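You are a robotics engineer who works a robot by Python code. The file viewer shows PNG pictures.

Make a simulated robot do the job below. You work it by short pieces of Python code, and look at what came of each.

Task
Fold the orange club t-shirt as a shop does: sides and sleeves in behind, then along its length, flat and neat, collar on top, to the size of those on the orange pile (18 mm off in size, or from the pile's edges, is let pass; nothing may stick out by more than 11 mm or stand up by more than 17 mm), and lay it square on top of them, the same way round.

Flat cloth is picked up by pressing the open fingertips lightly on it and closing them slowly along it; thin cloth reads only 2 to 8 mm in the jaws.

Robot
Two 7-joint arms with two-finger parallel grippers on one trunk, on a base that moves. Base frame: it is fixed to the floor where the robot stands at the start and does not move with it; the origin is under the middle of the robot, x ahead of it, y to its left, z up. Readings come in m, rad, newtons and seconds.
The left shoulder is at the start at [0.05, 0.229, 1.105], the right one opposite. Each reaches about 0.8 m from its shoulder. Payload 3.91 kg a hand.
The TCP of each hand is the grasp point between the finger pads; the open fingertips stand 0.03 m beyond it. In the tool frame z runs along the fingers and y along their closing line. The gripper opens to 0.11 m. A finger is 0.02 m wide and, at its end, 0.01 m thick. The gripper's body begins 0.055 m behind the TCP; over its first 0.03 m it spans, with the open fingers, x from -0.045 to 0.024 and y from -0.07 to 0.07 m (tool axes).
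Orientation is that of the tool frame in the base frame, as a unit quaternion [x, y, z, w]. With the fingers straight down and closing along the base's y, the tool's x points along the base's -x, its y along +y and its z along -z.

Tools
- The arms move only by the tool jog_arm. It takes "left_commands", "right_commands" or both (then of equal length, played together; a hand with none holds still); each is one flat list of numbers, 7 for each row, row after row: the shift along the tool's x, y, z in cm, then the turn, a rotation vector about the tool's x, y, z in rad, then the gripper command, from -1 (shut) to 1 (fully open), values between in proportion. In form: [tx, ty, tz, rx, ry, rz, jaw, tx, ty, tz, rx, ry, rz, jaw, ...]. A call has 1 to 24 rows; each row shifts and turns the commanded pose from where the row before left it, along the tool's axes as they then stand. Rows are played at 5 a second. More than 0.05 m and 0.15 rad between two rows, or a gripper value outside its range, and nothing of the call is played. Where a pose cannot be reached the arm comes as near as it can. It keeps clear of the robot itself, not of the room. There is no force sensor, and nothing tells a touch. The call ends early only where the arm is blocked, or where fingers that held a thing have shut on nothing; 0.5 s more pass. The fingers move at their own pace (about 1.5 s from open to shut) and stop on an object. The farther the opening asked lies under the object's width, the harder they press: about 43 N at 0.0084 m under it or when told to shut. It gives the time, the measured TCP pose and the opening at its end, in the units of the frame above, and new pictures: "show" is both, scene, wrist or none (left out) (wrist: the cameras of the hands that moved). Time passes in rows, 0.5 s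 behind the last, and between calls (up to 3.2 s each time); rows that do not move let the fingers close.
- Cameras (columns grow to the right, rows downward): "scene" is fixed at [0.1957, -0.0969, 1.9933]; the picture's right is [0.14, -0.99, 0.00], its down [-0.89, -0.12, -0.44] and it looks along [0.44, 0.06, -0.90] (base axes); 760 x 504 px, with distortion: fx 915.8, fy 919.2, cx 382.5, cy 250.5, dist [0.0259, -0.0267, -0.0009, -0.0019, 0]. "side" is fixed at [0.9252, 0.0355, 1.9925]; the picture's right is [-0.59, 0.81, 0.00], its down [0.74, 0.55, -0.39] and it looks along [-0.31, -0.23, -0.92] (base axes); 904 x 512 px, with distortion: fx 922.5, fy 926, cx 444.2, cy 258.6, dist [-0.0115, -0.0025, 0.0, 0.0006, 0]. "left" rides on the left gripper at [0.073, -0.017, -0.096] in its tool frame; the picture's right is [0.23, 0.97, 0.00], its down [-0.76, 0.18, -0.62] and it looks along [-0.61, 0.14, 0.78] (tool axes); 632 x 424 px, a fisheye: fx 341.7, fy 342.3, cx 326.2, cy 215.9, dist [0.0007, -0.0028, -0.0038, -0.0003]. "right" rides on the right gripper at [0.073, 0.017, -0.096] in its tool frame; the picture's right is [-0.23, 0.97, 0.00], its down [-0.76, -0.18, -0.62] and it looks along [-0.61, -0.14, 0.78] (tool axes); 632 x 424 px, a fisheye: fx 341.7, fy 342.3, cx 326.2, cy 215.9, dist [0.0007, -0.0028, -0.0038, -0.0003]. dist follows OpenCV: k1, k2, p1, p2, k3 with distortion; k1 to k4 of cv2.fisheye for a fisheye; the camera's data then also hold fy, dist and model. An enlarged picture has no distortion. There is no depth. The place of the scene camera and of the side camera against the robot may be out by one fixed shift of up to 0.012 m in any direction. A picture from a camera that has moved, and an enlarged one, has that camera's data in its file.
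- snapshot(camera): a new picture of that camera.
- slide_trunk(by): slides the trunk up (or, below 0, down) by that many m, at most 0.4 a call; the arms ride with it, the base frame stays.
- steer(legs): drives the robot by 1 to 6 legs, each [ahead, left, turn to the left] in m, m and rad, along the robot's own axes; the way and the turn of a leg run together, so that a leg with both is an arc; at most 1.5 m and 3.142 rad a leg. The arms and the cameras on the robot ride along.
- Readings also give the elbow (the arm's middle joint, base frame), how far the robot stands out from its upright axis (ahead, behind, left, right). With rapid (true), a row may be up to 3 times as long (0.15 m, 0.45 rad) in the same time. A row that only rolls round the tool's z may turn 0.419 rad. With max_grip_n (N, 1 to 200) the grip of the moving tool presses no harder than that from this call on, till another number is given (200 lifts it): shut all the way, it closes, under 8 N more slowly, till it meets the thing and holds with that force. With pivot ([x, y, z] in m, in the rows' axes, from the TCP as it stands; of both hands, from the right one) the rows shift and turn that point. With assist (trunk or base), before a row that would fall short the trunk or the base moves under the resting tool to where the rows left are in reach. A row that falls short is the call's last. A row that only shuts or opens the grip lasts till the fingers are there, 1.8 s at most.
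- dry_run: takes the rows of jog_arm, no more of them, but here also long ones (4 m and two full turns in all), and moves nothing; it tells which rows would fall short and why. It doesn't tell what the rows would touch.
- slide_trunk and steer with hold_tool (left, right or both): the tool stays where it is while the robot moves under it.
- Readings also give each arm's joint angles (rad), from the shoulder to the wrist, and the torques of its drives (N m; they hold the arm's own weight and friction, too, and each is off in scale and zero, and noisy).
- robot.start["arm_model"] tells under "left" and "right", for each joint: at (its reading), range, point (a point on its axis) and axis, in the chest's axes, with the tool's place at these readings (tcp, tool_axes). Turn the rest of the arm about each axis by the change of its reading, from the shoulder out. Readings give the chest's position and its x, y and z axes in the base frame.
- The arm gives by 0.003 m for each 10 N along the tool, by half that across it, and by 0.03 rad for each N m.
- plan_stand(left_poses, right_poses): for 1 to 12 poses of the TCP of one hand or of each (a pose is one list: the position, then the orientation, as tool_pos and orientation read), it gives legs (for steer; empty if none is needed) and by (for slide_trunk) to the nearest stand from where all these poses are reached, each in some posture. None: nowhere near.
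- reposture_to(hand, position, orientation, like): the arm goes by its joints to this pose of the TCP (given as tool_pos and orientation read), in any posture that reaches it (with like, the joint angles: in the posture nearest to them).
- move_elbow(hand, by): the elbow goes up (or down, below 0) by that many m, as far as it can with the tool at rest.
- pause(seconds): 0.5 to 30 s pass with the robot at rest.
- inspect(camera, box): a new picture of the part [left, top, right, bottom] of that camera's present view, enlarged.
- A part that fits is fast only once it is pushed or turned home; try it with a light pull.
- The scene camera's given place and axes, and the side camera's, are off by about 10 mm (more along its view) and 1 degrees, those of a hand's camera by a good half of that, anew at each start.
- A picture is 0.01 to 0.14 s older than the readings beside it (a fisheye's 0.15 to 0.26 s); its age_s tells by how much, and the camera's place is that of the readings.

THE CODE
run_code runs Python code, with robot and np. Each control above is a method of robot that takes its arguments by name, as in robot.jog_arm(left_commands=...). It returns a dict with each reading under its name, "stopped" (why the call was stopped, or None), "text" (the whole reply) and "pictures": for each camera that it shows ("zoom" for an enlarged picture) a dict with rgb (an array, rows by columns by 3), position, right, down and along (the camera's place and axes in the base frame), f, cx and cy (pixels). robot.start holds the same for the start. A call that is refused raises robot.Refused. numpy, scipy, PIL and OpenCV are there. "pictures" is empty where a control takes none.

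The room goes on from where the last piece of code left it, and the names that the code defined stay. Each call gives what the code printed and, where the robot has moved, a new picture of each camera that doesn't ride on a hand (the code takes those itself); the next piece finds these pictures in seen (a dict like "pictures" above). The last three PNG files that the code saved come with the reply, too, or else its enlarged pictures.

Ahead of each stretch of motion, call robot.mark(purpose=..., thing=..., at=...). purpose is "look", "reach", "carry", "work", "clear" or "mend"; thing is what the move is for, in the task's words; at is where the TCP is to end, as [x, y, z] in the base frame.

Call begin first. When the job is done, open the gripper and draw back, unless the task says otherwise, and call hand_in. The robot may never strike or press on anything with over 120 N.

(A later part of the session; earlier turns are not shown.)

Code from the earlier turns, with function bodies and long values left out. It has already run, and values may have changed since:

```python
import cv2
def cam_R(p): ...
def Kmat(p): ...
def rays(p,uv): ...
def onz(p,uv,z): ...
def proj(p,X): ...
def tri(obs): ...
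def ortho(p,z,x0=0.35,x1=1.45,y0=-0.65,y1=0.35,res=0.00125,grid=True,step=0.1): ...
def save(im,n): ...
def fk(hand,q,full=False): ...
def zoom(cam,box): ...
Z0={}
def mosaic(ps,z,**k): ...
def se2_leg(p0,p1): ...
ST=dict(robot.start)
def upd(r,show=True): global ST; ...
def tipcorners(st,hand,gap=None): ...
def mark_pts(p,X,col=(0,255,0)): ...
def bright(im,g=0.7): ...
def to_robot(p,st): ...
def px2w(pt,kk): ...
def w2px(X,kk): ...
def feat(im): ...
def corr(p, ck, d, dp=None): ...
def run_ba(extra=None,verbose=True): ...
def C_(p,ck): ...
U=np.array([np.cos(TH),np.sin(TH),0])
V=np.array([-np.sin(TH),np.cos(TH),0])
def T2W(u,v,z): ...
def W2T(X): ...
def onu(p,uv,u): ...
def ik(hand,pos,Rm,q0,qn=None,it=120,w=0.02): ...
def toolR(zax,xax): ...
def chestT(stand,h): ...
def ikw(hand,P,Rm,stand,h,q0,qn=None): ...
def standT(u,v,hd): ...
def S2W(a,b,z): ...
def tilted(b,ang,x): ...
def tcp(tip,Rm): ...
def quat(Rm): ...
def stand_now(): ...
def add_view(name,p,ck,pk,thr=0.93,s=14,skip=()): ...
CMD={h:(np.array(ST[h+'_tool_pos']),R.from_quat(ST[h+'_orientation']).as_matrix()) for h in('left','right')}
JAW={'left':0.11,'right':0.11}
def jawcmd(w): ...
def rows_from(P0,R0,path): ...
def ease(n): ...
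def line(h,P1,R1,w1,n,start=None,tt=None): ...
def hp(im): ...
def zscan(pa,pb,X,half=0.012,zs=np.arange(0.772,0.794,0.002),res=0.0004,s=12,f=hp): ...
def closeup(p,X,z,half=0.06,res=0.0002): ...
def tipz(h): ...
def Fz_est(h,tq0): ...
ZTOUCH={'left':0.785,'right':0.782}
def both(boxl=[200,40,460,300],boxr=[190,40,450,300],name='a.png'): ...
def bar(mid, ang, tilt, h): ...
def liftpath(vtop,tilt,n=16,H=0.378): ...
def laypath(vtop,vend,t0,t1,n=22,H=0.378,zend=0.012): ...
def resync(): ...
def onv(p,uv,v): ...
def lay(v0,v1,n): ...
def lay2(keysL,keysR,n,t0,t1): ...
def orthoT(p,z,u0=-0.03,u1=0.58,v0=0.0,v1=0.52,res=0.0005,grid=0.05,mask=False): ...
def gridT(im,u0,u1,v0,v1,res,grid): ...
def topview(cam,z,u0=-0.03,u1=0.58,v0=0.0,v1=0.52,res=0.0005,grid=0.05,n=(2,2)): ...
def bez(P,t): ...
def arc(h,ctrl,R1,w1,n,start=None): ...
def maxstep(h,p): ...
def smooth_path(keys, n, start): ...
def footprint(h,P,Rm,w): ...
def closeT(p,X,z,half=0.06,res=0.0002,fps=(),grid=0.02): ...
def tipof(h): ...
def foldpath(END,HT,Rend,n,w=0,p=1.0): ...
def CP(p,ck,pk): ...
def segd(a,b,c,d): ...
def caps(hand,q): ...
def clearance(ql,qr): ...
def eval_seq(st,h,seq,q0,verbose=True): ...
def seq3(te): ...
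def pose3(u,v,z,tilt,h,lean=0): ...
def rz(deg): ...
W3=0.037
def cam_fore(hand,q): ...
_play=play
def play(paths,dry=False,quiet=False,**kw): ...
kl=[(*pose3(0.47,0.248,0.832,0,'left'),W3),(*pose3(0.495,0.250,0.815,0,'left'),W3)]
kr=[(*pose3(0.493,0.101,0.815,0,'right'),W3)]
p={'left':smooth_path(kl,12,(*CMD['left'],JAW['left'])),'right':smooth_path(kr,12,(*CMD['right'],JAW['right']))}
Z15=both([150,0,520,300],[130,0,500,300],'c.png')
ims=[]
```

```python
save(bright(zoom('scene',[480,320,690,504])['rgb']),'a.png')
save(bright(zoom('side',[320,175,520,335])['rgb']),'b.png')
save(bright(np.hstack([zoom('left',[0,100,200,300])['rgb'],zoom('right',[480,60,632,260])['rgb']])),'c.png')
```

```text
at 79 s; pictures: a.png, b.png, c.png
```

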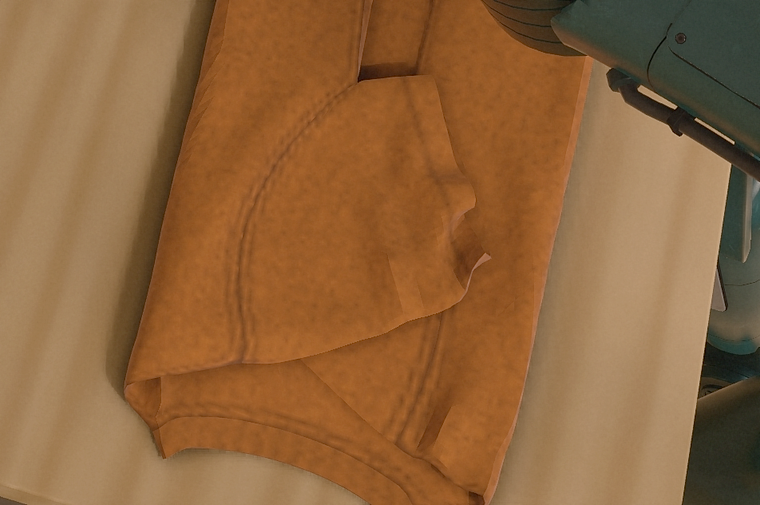

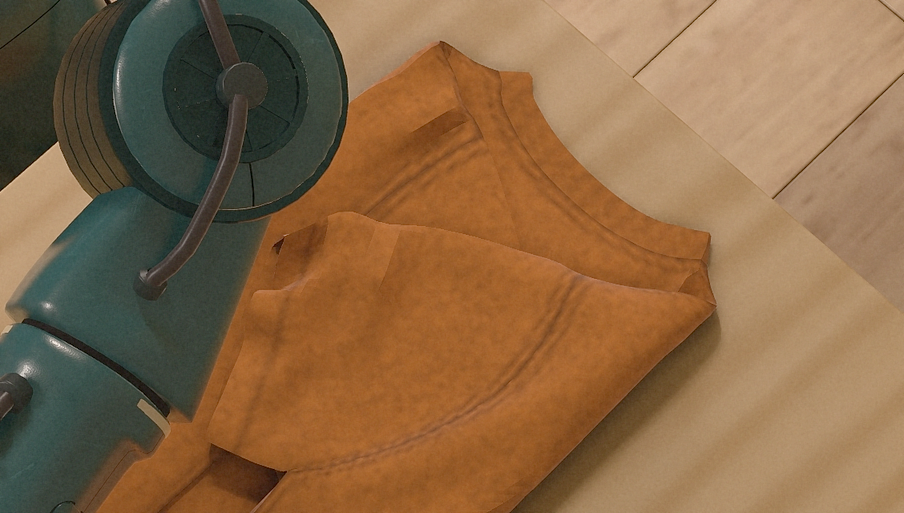

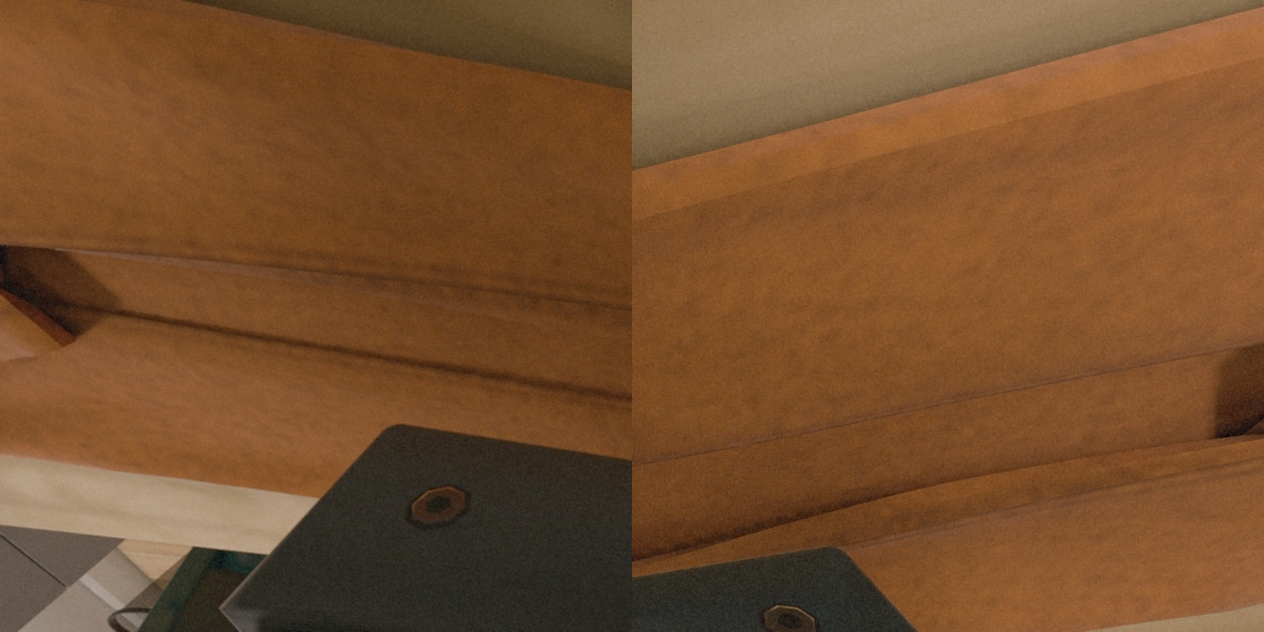

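```python
G3={'left':(0.497,0.254),'right':(0.4885,0.099)}
TQ0={h:np.array(ST[h+'_joint torques']) for h in G3}
zc={h:ZTOUCH[h]+0.0005 for h in G3}
robot.mark(purpose='reach',thing='orange club t-shirt',at=list(pose3(*G3['left'],0.787,0,'left')[0]))
r=play({h:line(h,*pose3(*G3[h],zc[h],0,h),W3,5) for h in G3})
for k in range(3):
    low=[h for h in G3 if tipz(h)-zc[h]<0.002]
    print({h:(round(tipz(h),4),round(tipz(h)-zc[h],4),round(Fz_est(h,TQ0[h]),1)) for h in G3})
    if not low: break
    for h in low: zc[h]-=0.0025
    r=play({h:line(h,*pose3(*G3[h],zc[h],0,h),W3,1) for h in low},quiet=True)
Z16=both(name='b.png')
if not low:
    robot.mark(purpose='work',thing='orange club t-shirt',at=list(CMD['left'][0]))
    ws=list(np.linspace(W3,0,8)[1:])+[0,0]
    r=play({h:[(*CMD[h],w) for w in ws] for h in G3},max_grip_n=14); Z17=both()
```

```text
left pos [0.9373, -0.2751, 0.8166] err mm [ 0.3 -0.2  1.1] rot [-0.003  0.003  0.004] gap 0.037 tq [12.9, -6.83, 2.41, 0.98, -0.09, -0.26, -0.33]
right pos [0.907, -0.427, 0.8149] err mm [0.5 0.1 2.4] rot [ 0.003 -0.    -0.   ] gap 0.0367 tq [4.57, 1.84, 1.79, 2.96, 0.16, 0.42, 0.04]
chest z 1.1942 qL [1.068, -0.36, -1.461, 0.761, 1.042, -1.429, -1.902] qR [0.279, 0.731, -0.878, 2.218, 0.682, -1.751, 0.96]
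{'left': (0.7866, 0.0011, 2.5), 'right': (0.7849, 0.0024, 6.2)}
{'left': (0.786, 0.003, 6.5), 'right': (0.7849, 0.0024, 5.7)}
left pos [0.938, -0.2752, 0.8163] err mm [ 1.  -0.3  3.3] rot [-0.    -0.006 -0.003] gap 0.0065 tq [11.06, -6.21, 0.76, 0.52, -0.09, -0.4, -0.29]
right pos [0.9059, -0.4269, 0.8155] err mm [-0.6  0.2  3. ] rot [ 0.003 -0.     0.005] gap 0.007 tq [4.34, 3.42, 2.3, 2.5, 0.06, -0.18, 0.03]
chest z 1.194 qL [1.066, -0.356, -1.459, 0.766, 1.037, -1.424, -1.908] qR [0.281, 0.728, -0.88, 2.22, 0.682, -1.754, 0.956]
at 86 s; pictures: scene, side, b.png, a.png
```

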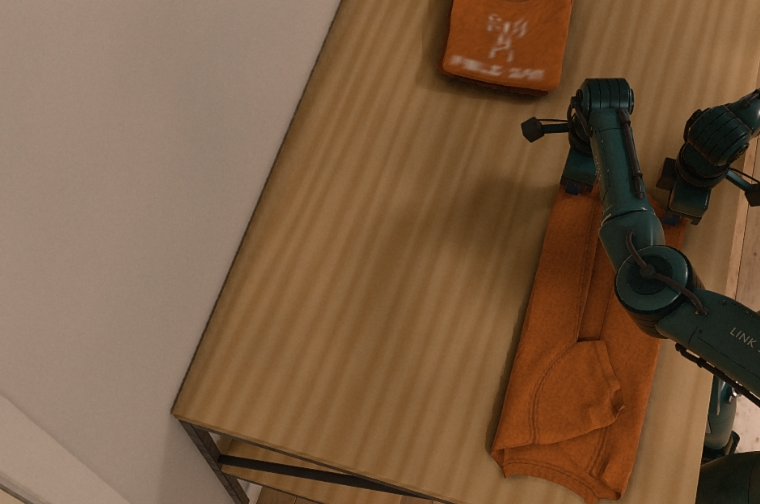

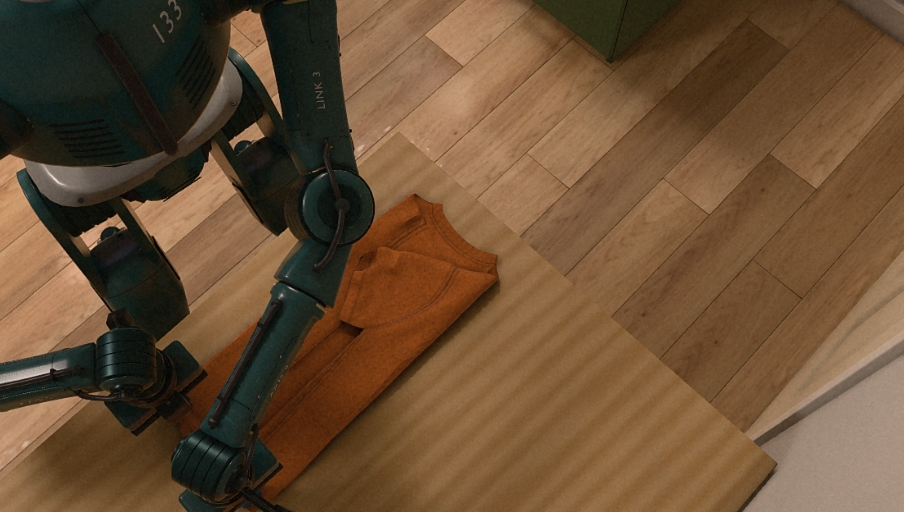

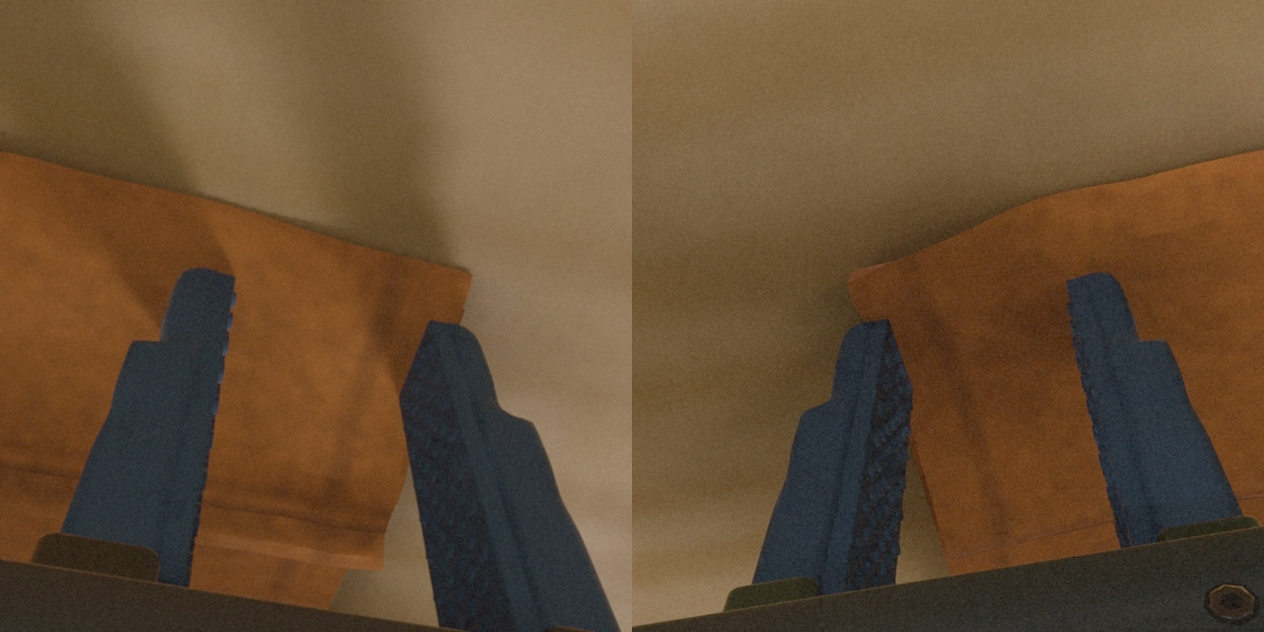

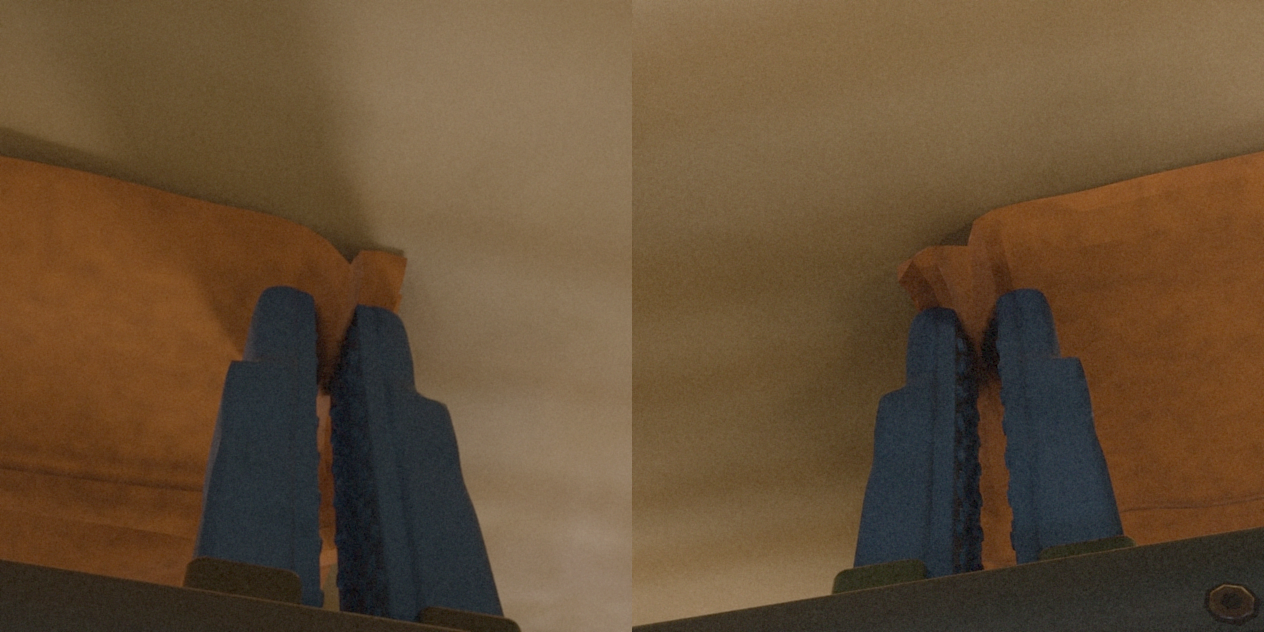

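```python
save(topview('side',0.79,res=0.0005,u0=-0.02,u1=0.3,v0=0.05,v1=0.31,n=(1,1)),'b.png')
def hem_pose(um,z,tilt,h,vm,sk):
    sg=1 if h=='left' else -1
    return pose3(um+sg*sk,vm+sg*0.0775,z+(0.0012 if h=='left' else -0.0012),tilt,h)
k1=[(0.488,0.815,0,0.1765,0.004),(0.455,0.875,3,0.177,0.004),(0.405,0.92,8,0.177,0.003)]
p={h:smooth_path([(*hem_pose(u,z,t,h,vm,sk),0) for u,z,t,vm,sk in k1],10,(*CMD[h],0)) for h in CMD}
d=play(p,dry=True)
if 'every row' in d['text']:
    robot.mark(purpose='work',thing='orange club t-shirt',at=list(hem_pose(0.10,0.81,25,'left',0.18,0)[0]))
    r=play(p)
    Z18=both([150,0,520,300],[130,0,500,300],'a.png')
```

```text
every row is in reach
left pos [0.8453, -0.2608, 0.9513] err mm [0.4 0.2 0.4] rot [-0.002  0.001 -0.001] gap 0.0065 tq [14.06, -4.36, 4.54, 1.11, -0.03, -0.25, -0.28]
right pos [0.8172, -0.4137, 0.9482] err mm [ 0.4 -0.1 -0.3] rot [-0.003 -0.002  0.002] gap 0.0067 tq [8.95, 0.33, 5.06, 1.92, 0.06, -0.13, 0.0]
chest z 1.1941 qL [1.178, 0.105, -1.274, 1.545, 1.183, -1.656, -1.702] qR [1.056, 0.431, -1.342, 2.292, 1.223, -2.011, 1.653]
at 89 s; pictures: scene, side, b.png, a.png
```

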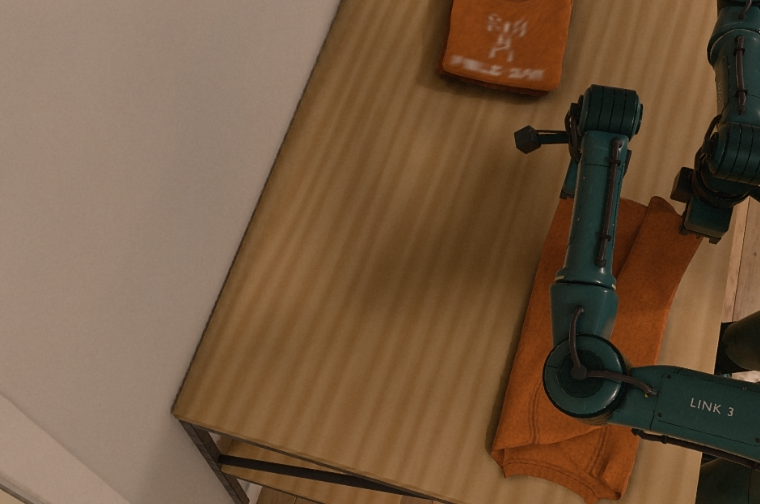

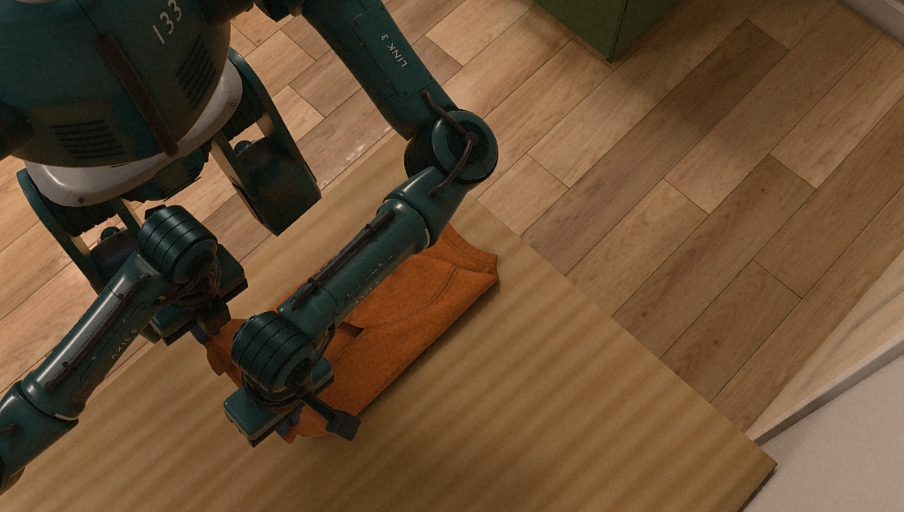

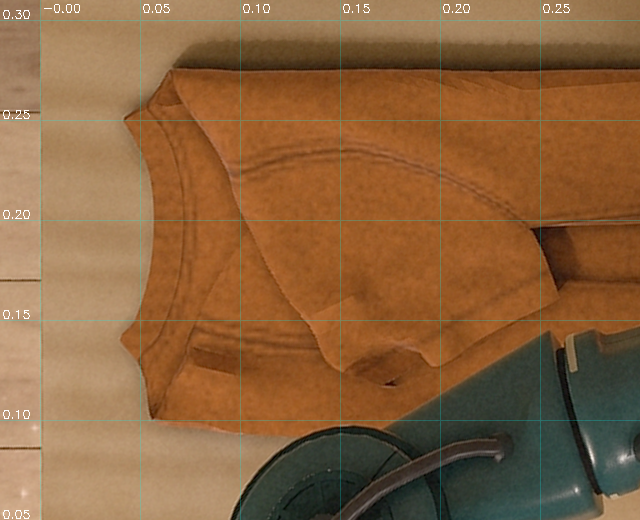

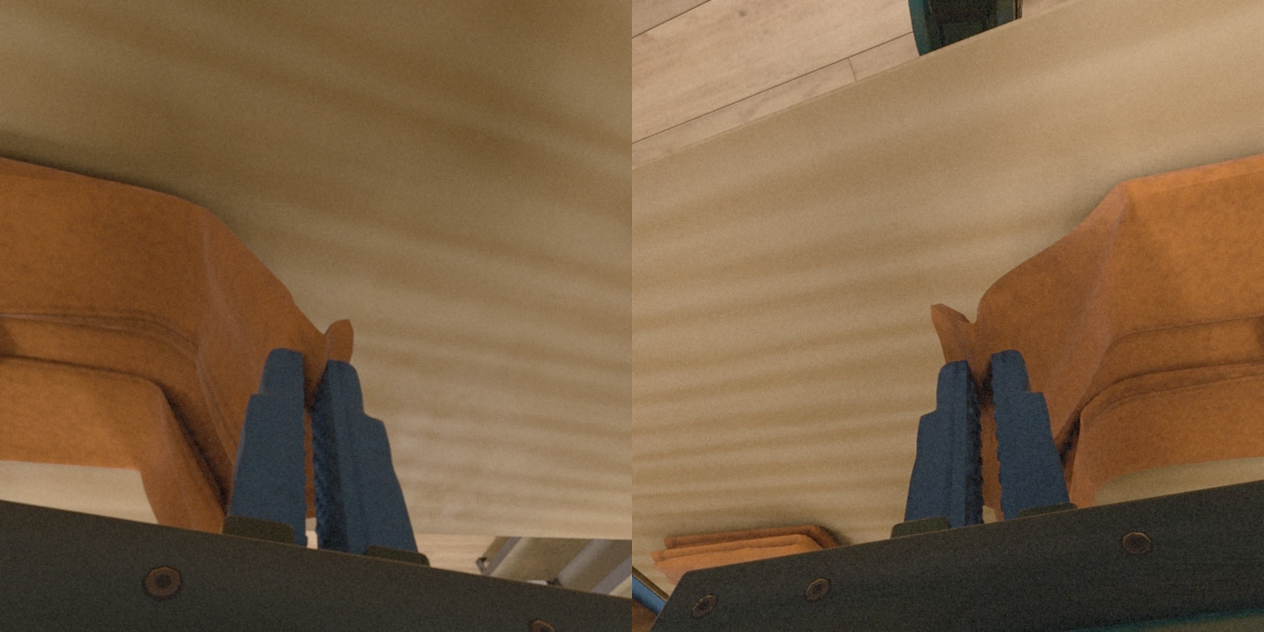

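```python
Z18['pile']=zoom('right',[130,230,290,330]); ST18=dict(ST); save(bright(Z18['pile']['rgb']),'c.png')
p0=np.array(ST['robot x, y, heading']); dW=-U*0.222+V*0.003
r=upd(robot.steer(legs=[se2_leg(p0,p0+np.array([dW[0],dW[1],0]))]),False); print(r['stopped'],r['robot x, y, heading'],r['text'][-100:]); resync()
print([W2T(tipof(h)) for h in CMD],r['left_finger_gap'],r['right_finger_gap'])
Z19=both([100,0,560,330],[90,0,550,330],'a.png')
for te in (10,18,25):
    k2=[(0.145,0.885,8+(te-8)*0.4,0.183,0.002),(0.118,0.84,8+(te-8)*0.8,0.1845,0),(0.105,0.808,te,0.185,0)]
    p={h:smooth_path([(*hem_pose(u,z,t,h,vm,sk),0) for u,z,t,vm,sk in k2],10,(*CMD[h],0)) for h in CMD}
    print(te,end=' '); d=play(p,dry=True)
```

```text
None [0.4467, -0.6172, 1.295] .6205, 1.194]
chest axes: [[0.2745, 0.9616, -0.0003], [-0.9616, 0.2745, 0.0007], [0.0008, 0.0, 1.0]]
[array([[0.1911, 0.2575, 0.9209]]), array([[0.1849, 0.1022, 0.9184]])] 0.0065 0.0067
10 every row is in reach
18 every row is in reach
25 every row is in reach
at 93 s; pictures: scene, side, c.png, a.png
```

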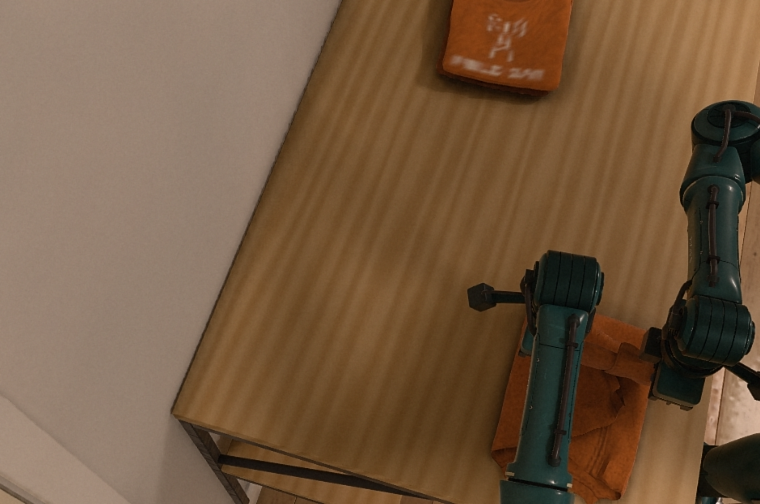

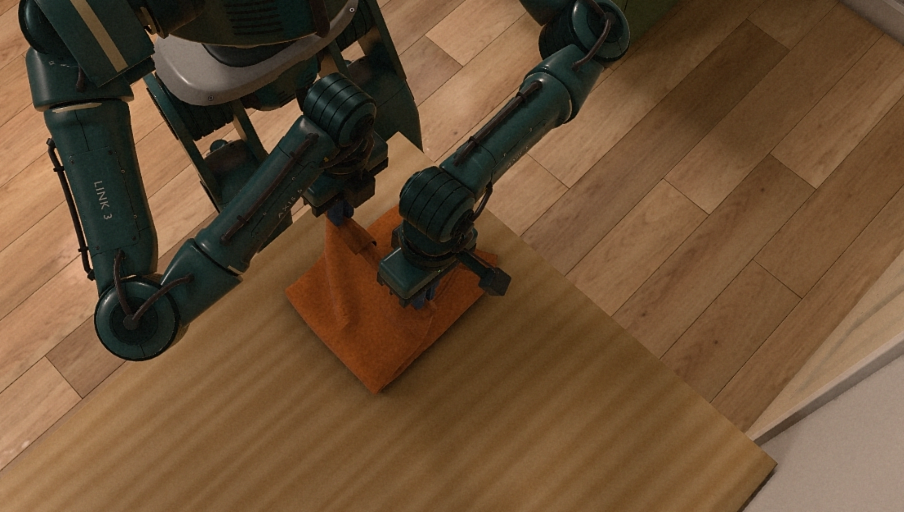

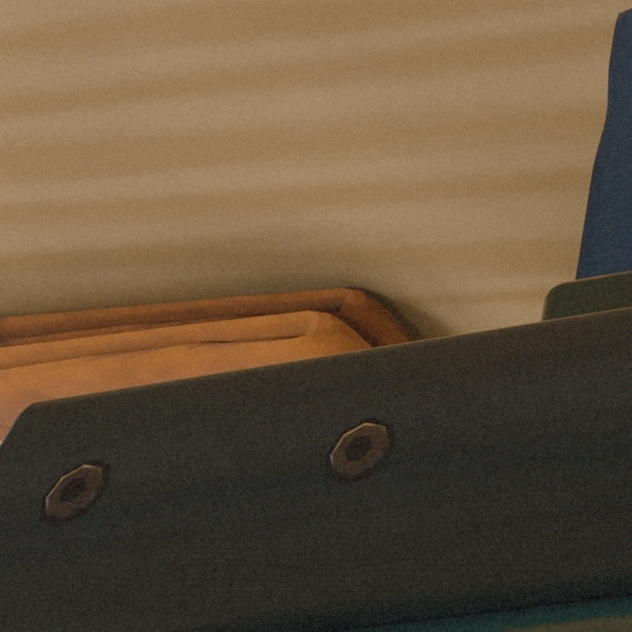

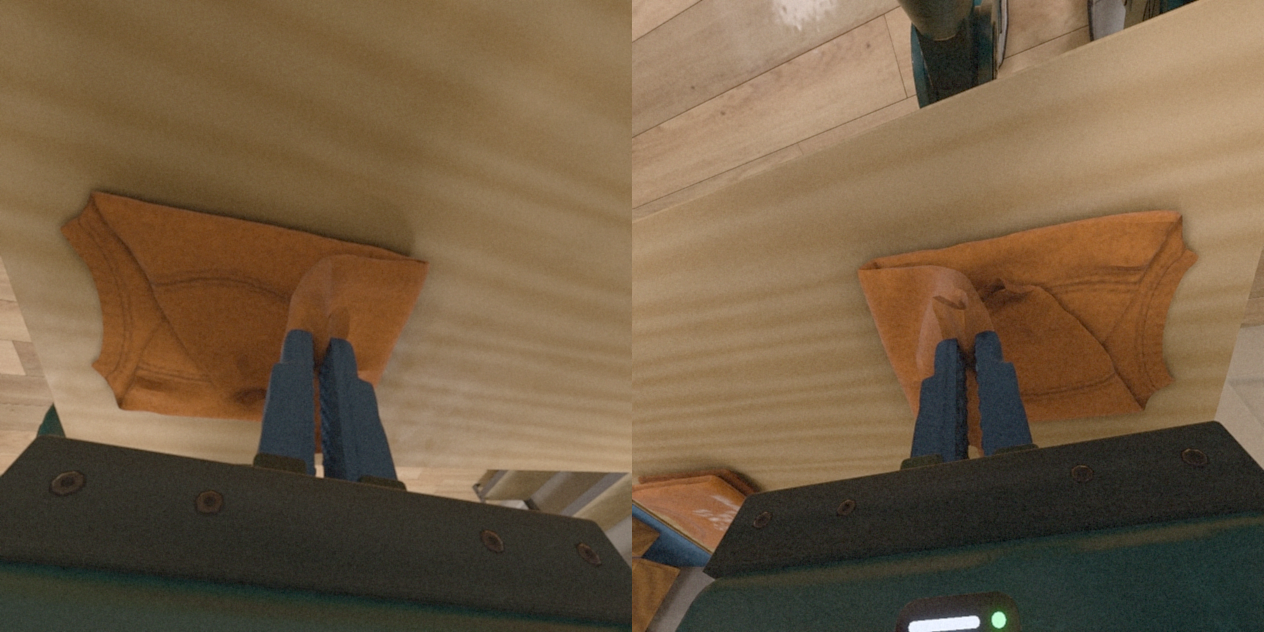

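```python
save(topview('side',0.79,res=0.0005,u0=-0.02,u1=0.36,v0=0.05,v1=0.31,n=(1,1)),'c.png')
te=22
k2=[(0.152,0.875,8+(te-8)*0.4,0.183,0.002),(0.124,0.836,8+(te-8)*0.8,0.1845,0),(0.108,0.806,te,0.185,0)]
p={h:smooth_path([(*hem_pose(u,z,t,h,vm,sk),0) for u,z,t,vm,sk in k2],11,(*CMD[h],0)) for h in CMD}
robot.mark(purpose='work',thing='orange club t-shirt',at=list(p['left'][-1][0]))
r=play(p)
Z20=both([100,0,632,330],[0,0,550,330],'a.png')
kw=dict(res=0.0005,u0=-0.02,u1=0.36,v0=0.05,v1=0.31,n=(1,1))
save(np.vstack([topview('side',0.79,**kw),topview('scene',0.79,**kw)]),'b.png')
```

```text
left pos [0.5413, -0.2092, 0.8355] err mm [-0.8 -0.1  0.5] rot [0.004 0.001 0.   ] gap 0.0062 tq [12.83, -2.12, 4.54, 2.54, 0.09, -0.05, -0.31]
right pos [0.5187, -0.3622, 0.8323] err mm [-1.3  0.3 -0.3] rot [ 0.006 -0.001 -0.002] gap 0.0067 tq [10.12, -1.39, 5.37, 2.28, 0.08, -0.41, 0.05]
chest z 1.1937 qL [0.867, 0.492, -1.267, 1.723, 1.091, -1.234, -1.929] qR [1.229, -0.016, -1.906, 1.791, 1.239, -1.719, 1.805]
at 96 s; pictures: scene, side, c.png, a.png, b.png
```

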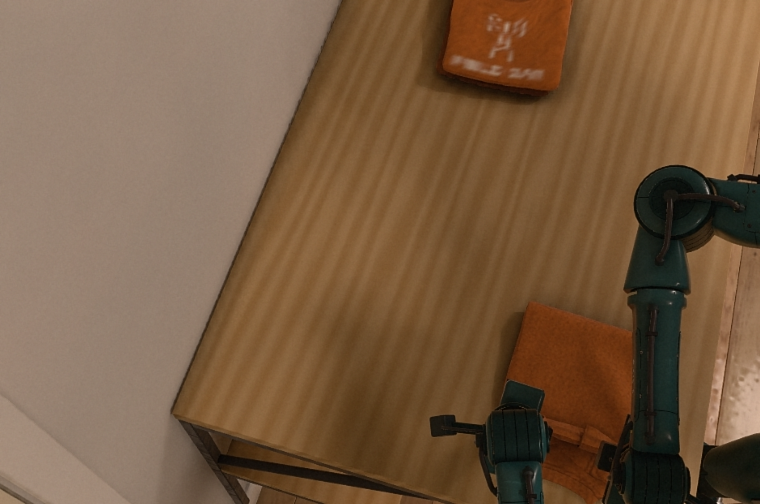

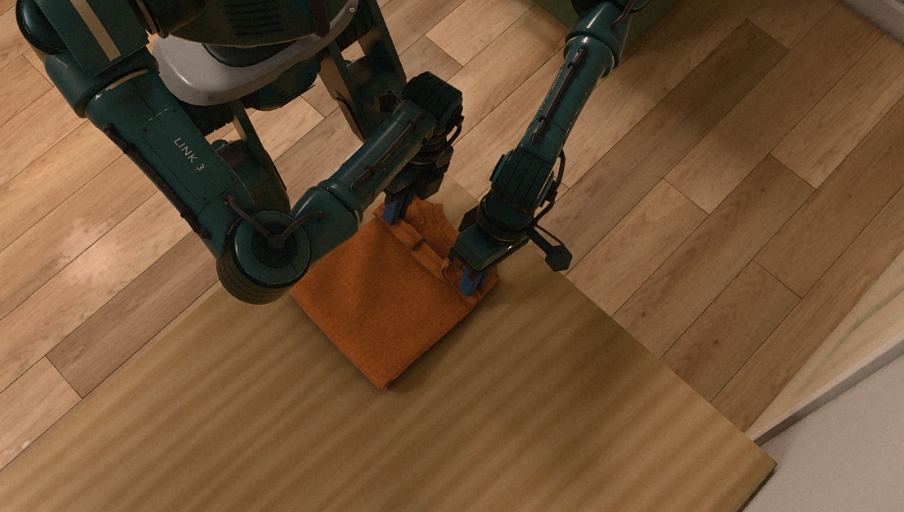

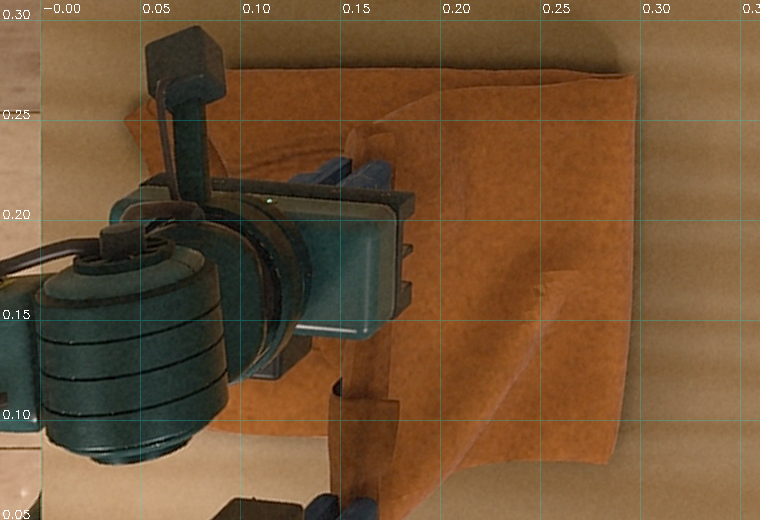

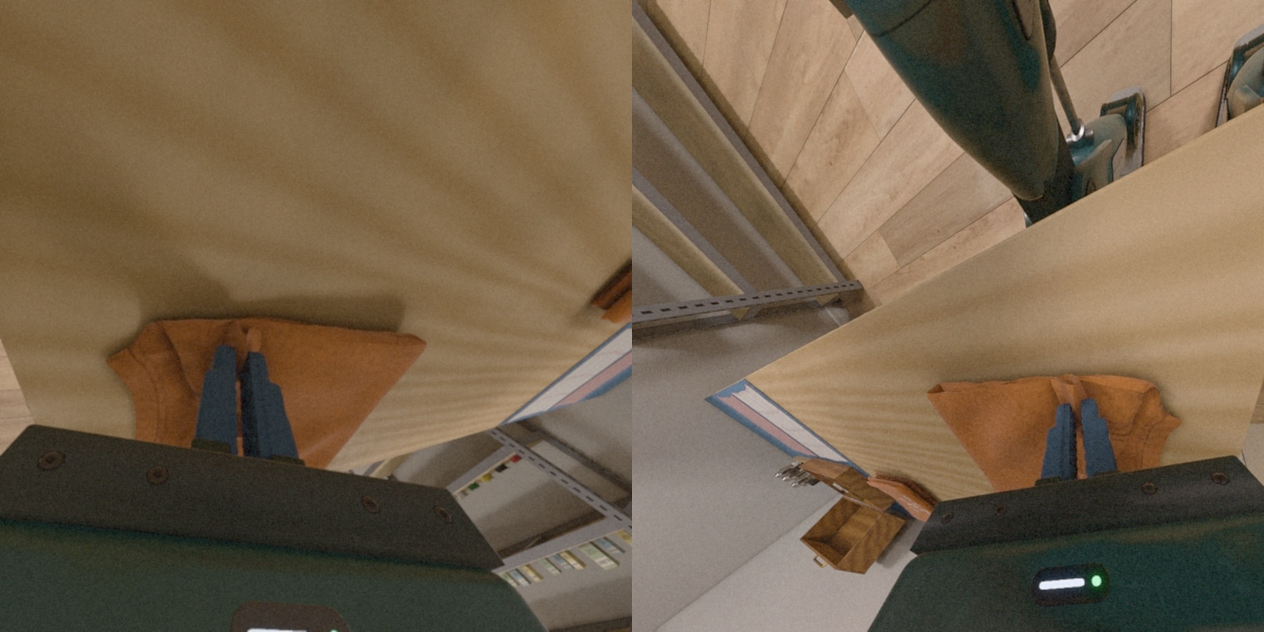

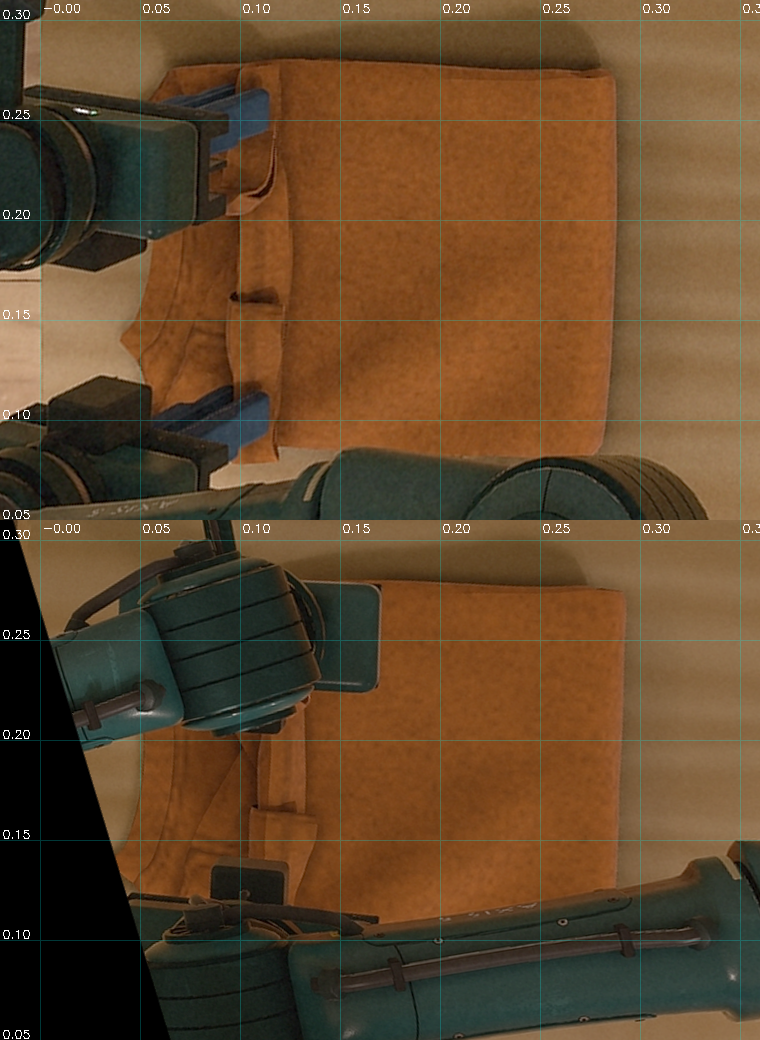

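```python
zc={'left':0.7885,'right':0.787}; VG={'left':0.2615,'right':0.1075}; uP=0.104
pre={h:line(h,*pose3(uP,VG[h],zc[h]+0.006,3,h),0,5) for h in CMD}
chk={h:pre[h]+[(*pose3(u,VG[h],zc[h],3,h),0) for u in (uP,0.06,0.008)]+[(*pose3(0.0,VG[h],zc[h]+0.06,3,h),0.06)] for h in CMD}
d=play(chk,dry=True)
if 'every row' in d['text']:
    robot.mark(purpose='work',thing='orange club t-shirt',at=list(pose3(uP,VG['left'],0.79,3,'left')[0]))
    p={h:smooth_path([(*pose3(uP,VG[h],zc[h]+0.008,5,h),0),(*pose3(uP,VG[h],zc[h],3,h),0)],7,(*CMD[h],0)) for h in CMD}
    r=play(p)
    print({h:(round(tipz(h),4),round(tipz(h)-zc[h],4)) for h in CMD})
    Z21=both([150,30,520,330],[130,30,500,330],'a.png')
```

```text
every row is in reach
left pos [0.5475, -0.2111, 0.8249] err mm [-0.   0.1  6.4] rot [-0.002 -0.007  0.001] gap 0.0062 tq [9.25, -1.69, 0.15, 0.13, -0.17, -0.7, -0.32]
right pos [0.5242, -0.3634, 0.8224] err mm [-1.4  0.2  5.4] rot [ 0.006 -0.004 -0.002] gap 0.0067 tq [6.85, -0.68, 2.39, 0.73, -0.12, 0.6, 0.05]
chest z 1.1941 qL [0.976, 0.309, -1.386, 1.58, 1.023, -1.503, -1.813] qR [1.187, 0.22, -1.864, 1.974, 1.077, -1.447, 1.747]
{'left': (0.7949, 0.0064), 'right': (0.7924, 0.0054)}
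at 102 s; pictures: scene, side, a.png
```

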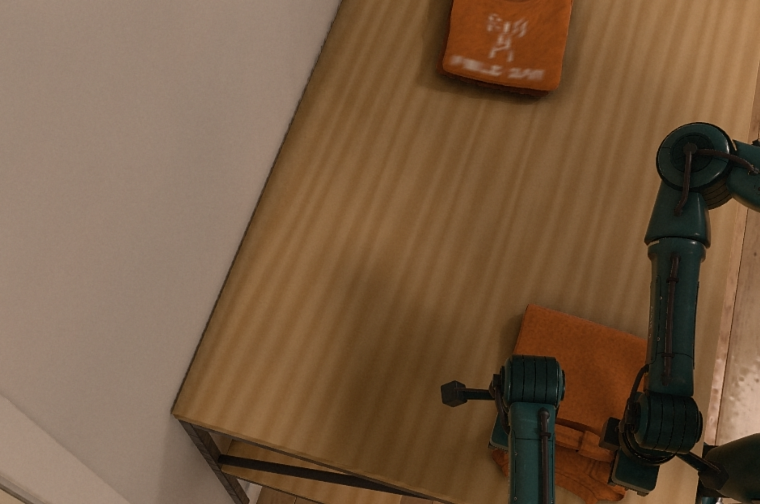

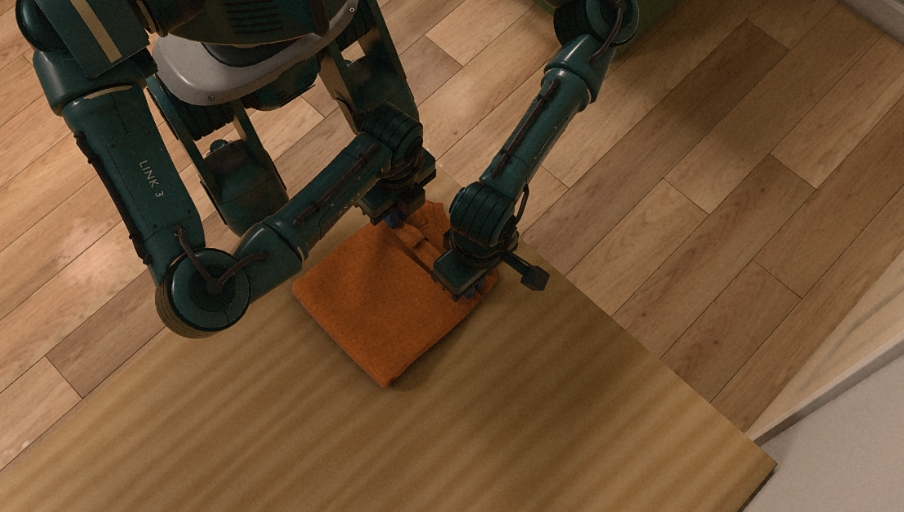

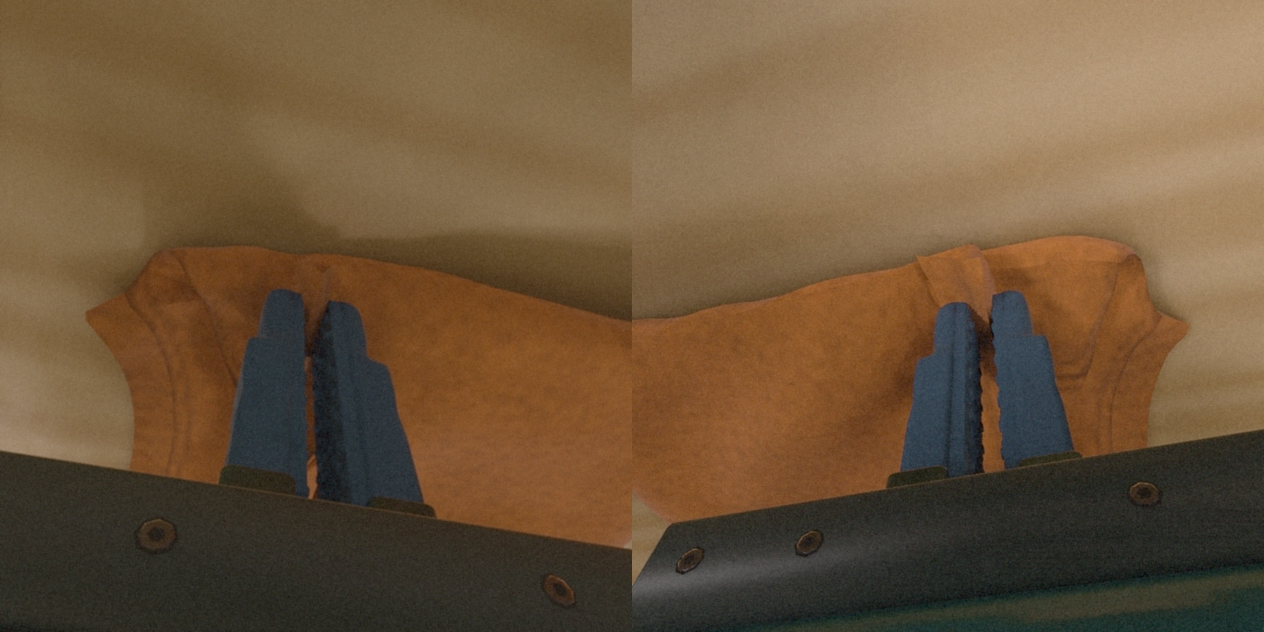

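```python
zc={'left':0.7932,'right':0.7907}; uS=0.009
p={h:[(*pose3(uP-0.001,VG[h],zc[h],3,h),0)]+[(*pose3(uP-0.001+(uS-uP+0.001)*t,VG[h],zc[h],3,h),0) for t in ease(10)] for h in CMD}
robot.mark(purpose='work',thing='orange club t-shirt',at=list(p['left'][-1][0]))
r=play(p)
Z22=both([100,30,560,330],[90,30,550,330],'a.png')
kw=dict(res=0.0005,u0=-0.1,u1=0.28,v0=0.05,v1=0.31,n=(1,1))
save(np.vstack([topview('side',0.79,**kw),topview('scene',0.79,**kw)]),'b.png')
```

```text
left pos [0.4542, -0.1976, 0.8268] err mm [0.7 0.  3.6] rot [-0.002 -0.004  0.001] gap 0.0062 tq [10.18, 0.26, 2.07, 0.5, -0.15, -0.76, -0.3]
right pos [0.4309, -0.3501, 0.8238] err mm [-0.6 -0.   3.1] rot [ 0.003 -0.003 -0.002] gap 0.0067 tq [7.64, -3.05, 4.33, 1.82, -0.07, 0.66, 0.06]
chest z 1.1946 qL [0.939, 0.599, -1.358, 1.785, 1.058, -1.47, -1.892] qR [1.138, -0.079, -1.82, 1.716, 1.119, -1.497, 1.773]
at 104 s; pictures: scene, side, a.png, b.png
```

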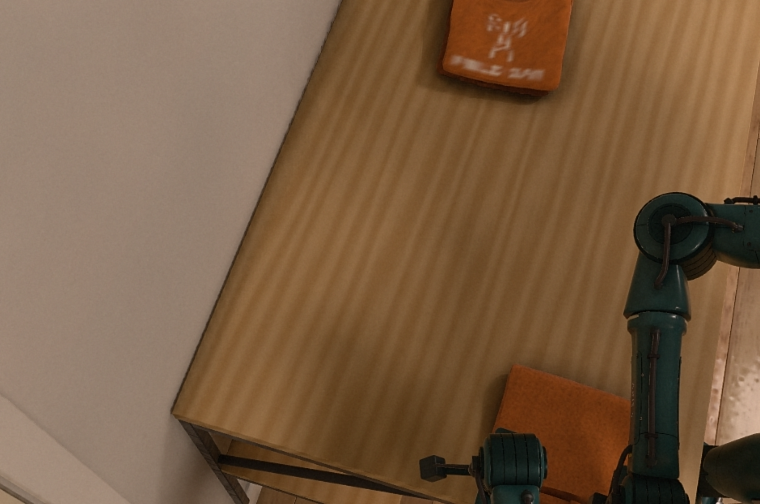

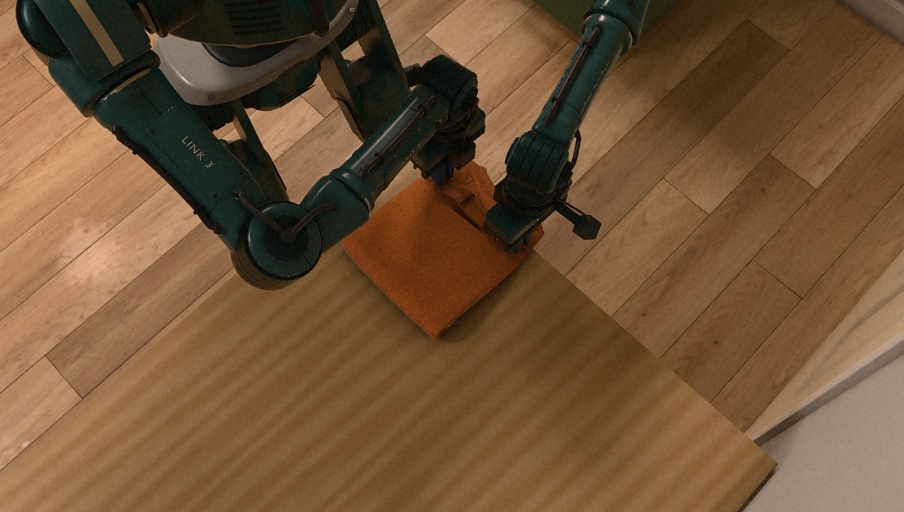

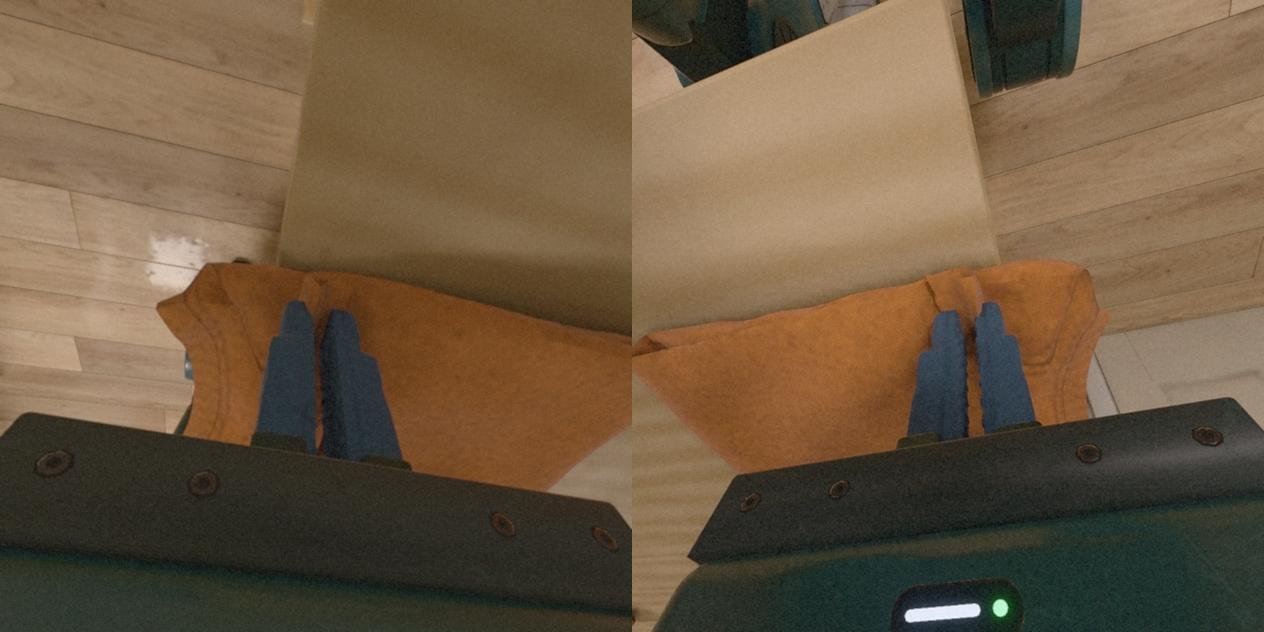

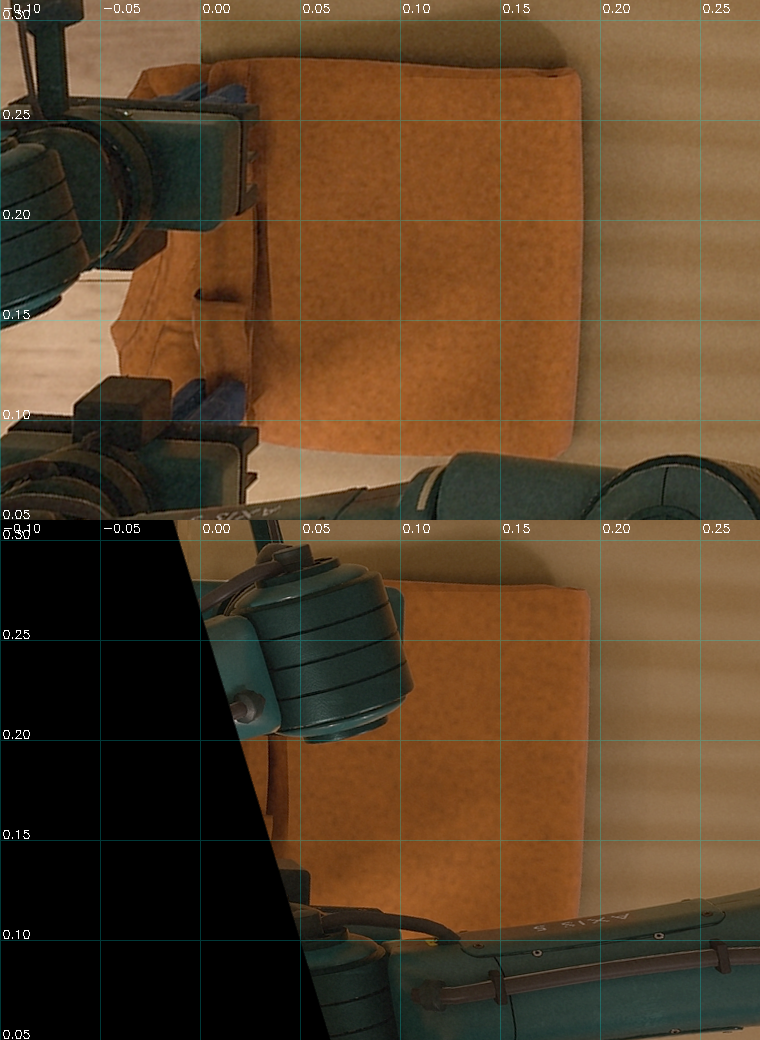

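```python
robot.mark(purpose='clear',thing='orange club t-shirt',at=list(pose3(0.0,VG['left'],0.81,3,'left')[0]))
seq=[(0.009,0.006,0.0),(0.007,0.010,0.016),(0.004,0.012,0.032),(0.001,0.013,0.048),(-0.002,0.014,0.064),(-0.005,0.014,0.078),(-0.005,0.014,0.078)]
p={h:[(*pose3(u,VG[h],zc[h]+dz,3,h),w) for u,dz,w in seq] for h in CMD}
r=play(p)
Z23=both([100,30,560,330],[90,30,550,330],'a.png')
save(np.vstack([topview('side',0.79,**kw),topview('scene',0.79,**kw)]),'b.png')
pn=zoom('scene',[400,0,620,146]); a=feat(Z0['sc_pile']['rgb']); b=feat(pn['rgb'])
m=cv2.matchTemplate(b,a[30:330,110:610],cv2.TM_CCOEFF_NORMED); print(cv2.minMaxLoc(m))
```

```text
left pos [0.4388, -0.1959, 0.838] err mm [-0.8 -0.3  0.8] rot [-0.003 -0.003  0.002] gap 0.0778 tq [11.76, -1.18, 4.16, 1.44, -0.02, -0.3, -0.36]
right pos [0.4165, -0.348, 0.8352] err mm [-1.2  0.1  0.5] rot [ 0.003 -0.003 -0.002] gap 0.0783 tq [9.35, -3.01, 5.88, 1.94, 0.08, -0.09, 0.08]
chest z 1.1934 qL [0.949, 0.651, -1.342, 1.838, 1.08, -1.487, -1.897] qR [1.161, -0.126, -1.805, 1.695, 1.15, -1.511, 1.787]
(-0.15459531545639038, 0.9964510202407837, (260, 14), (110, 30))
at 107 s; pictures: scene, side, a.png, b.png
```

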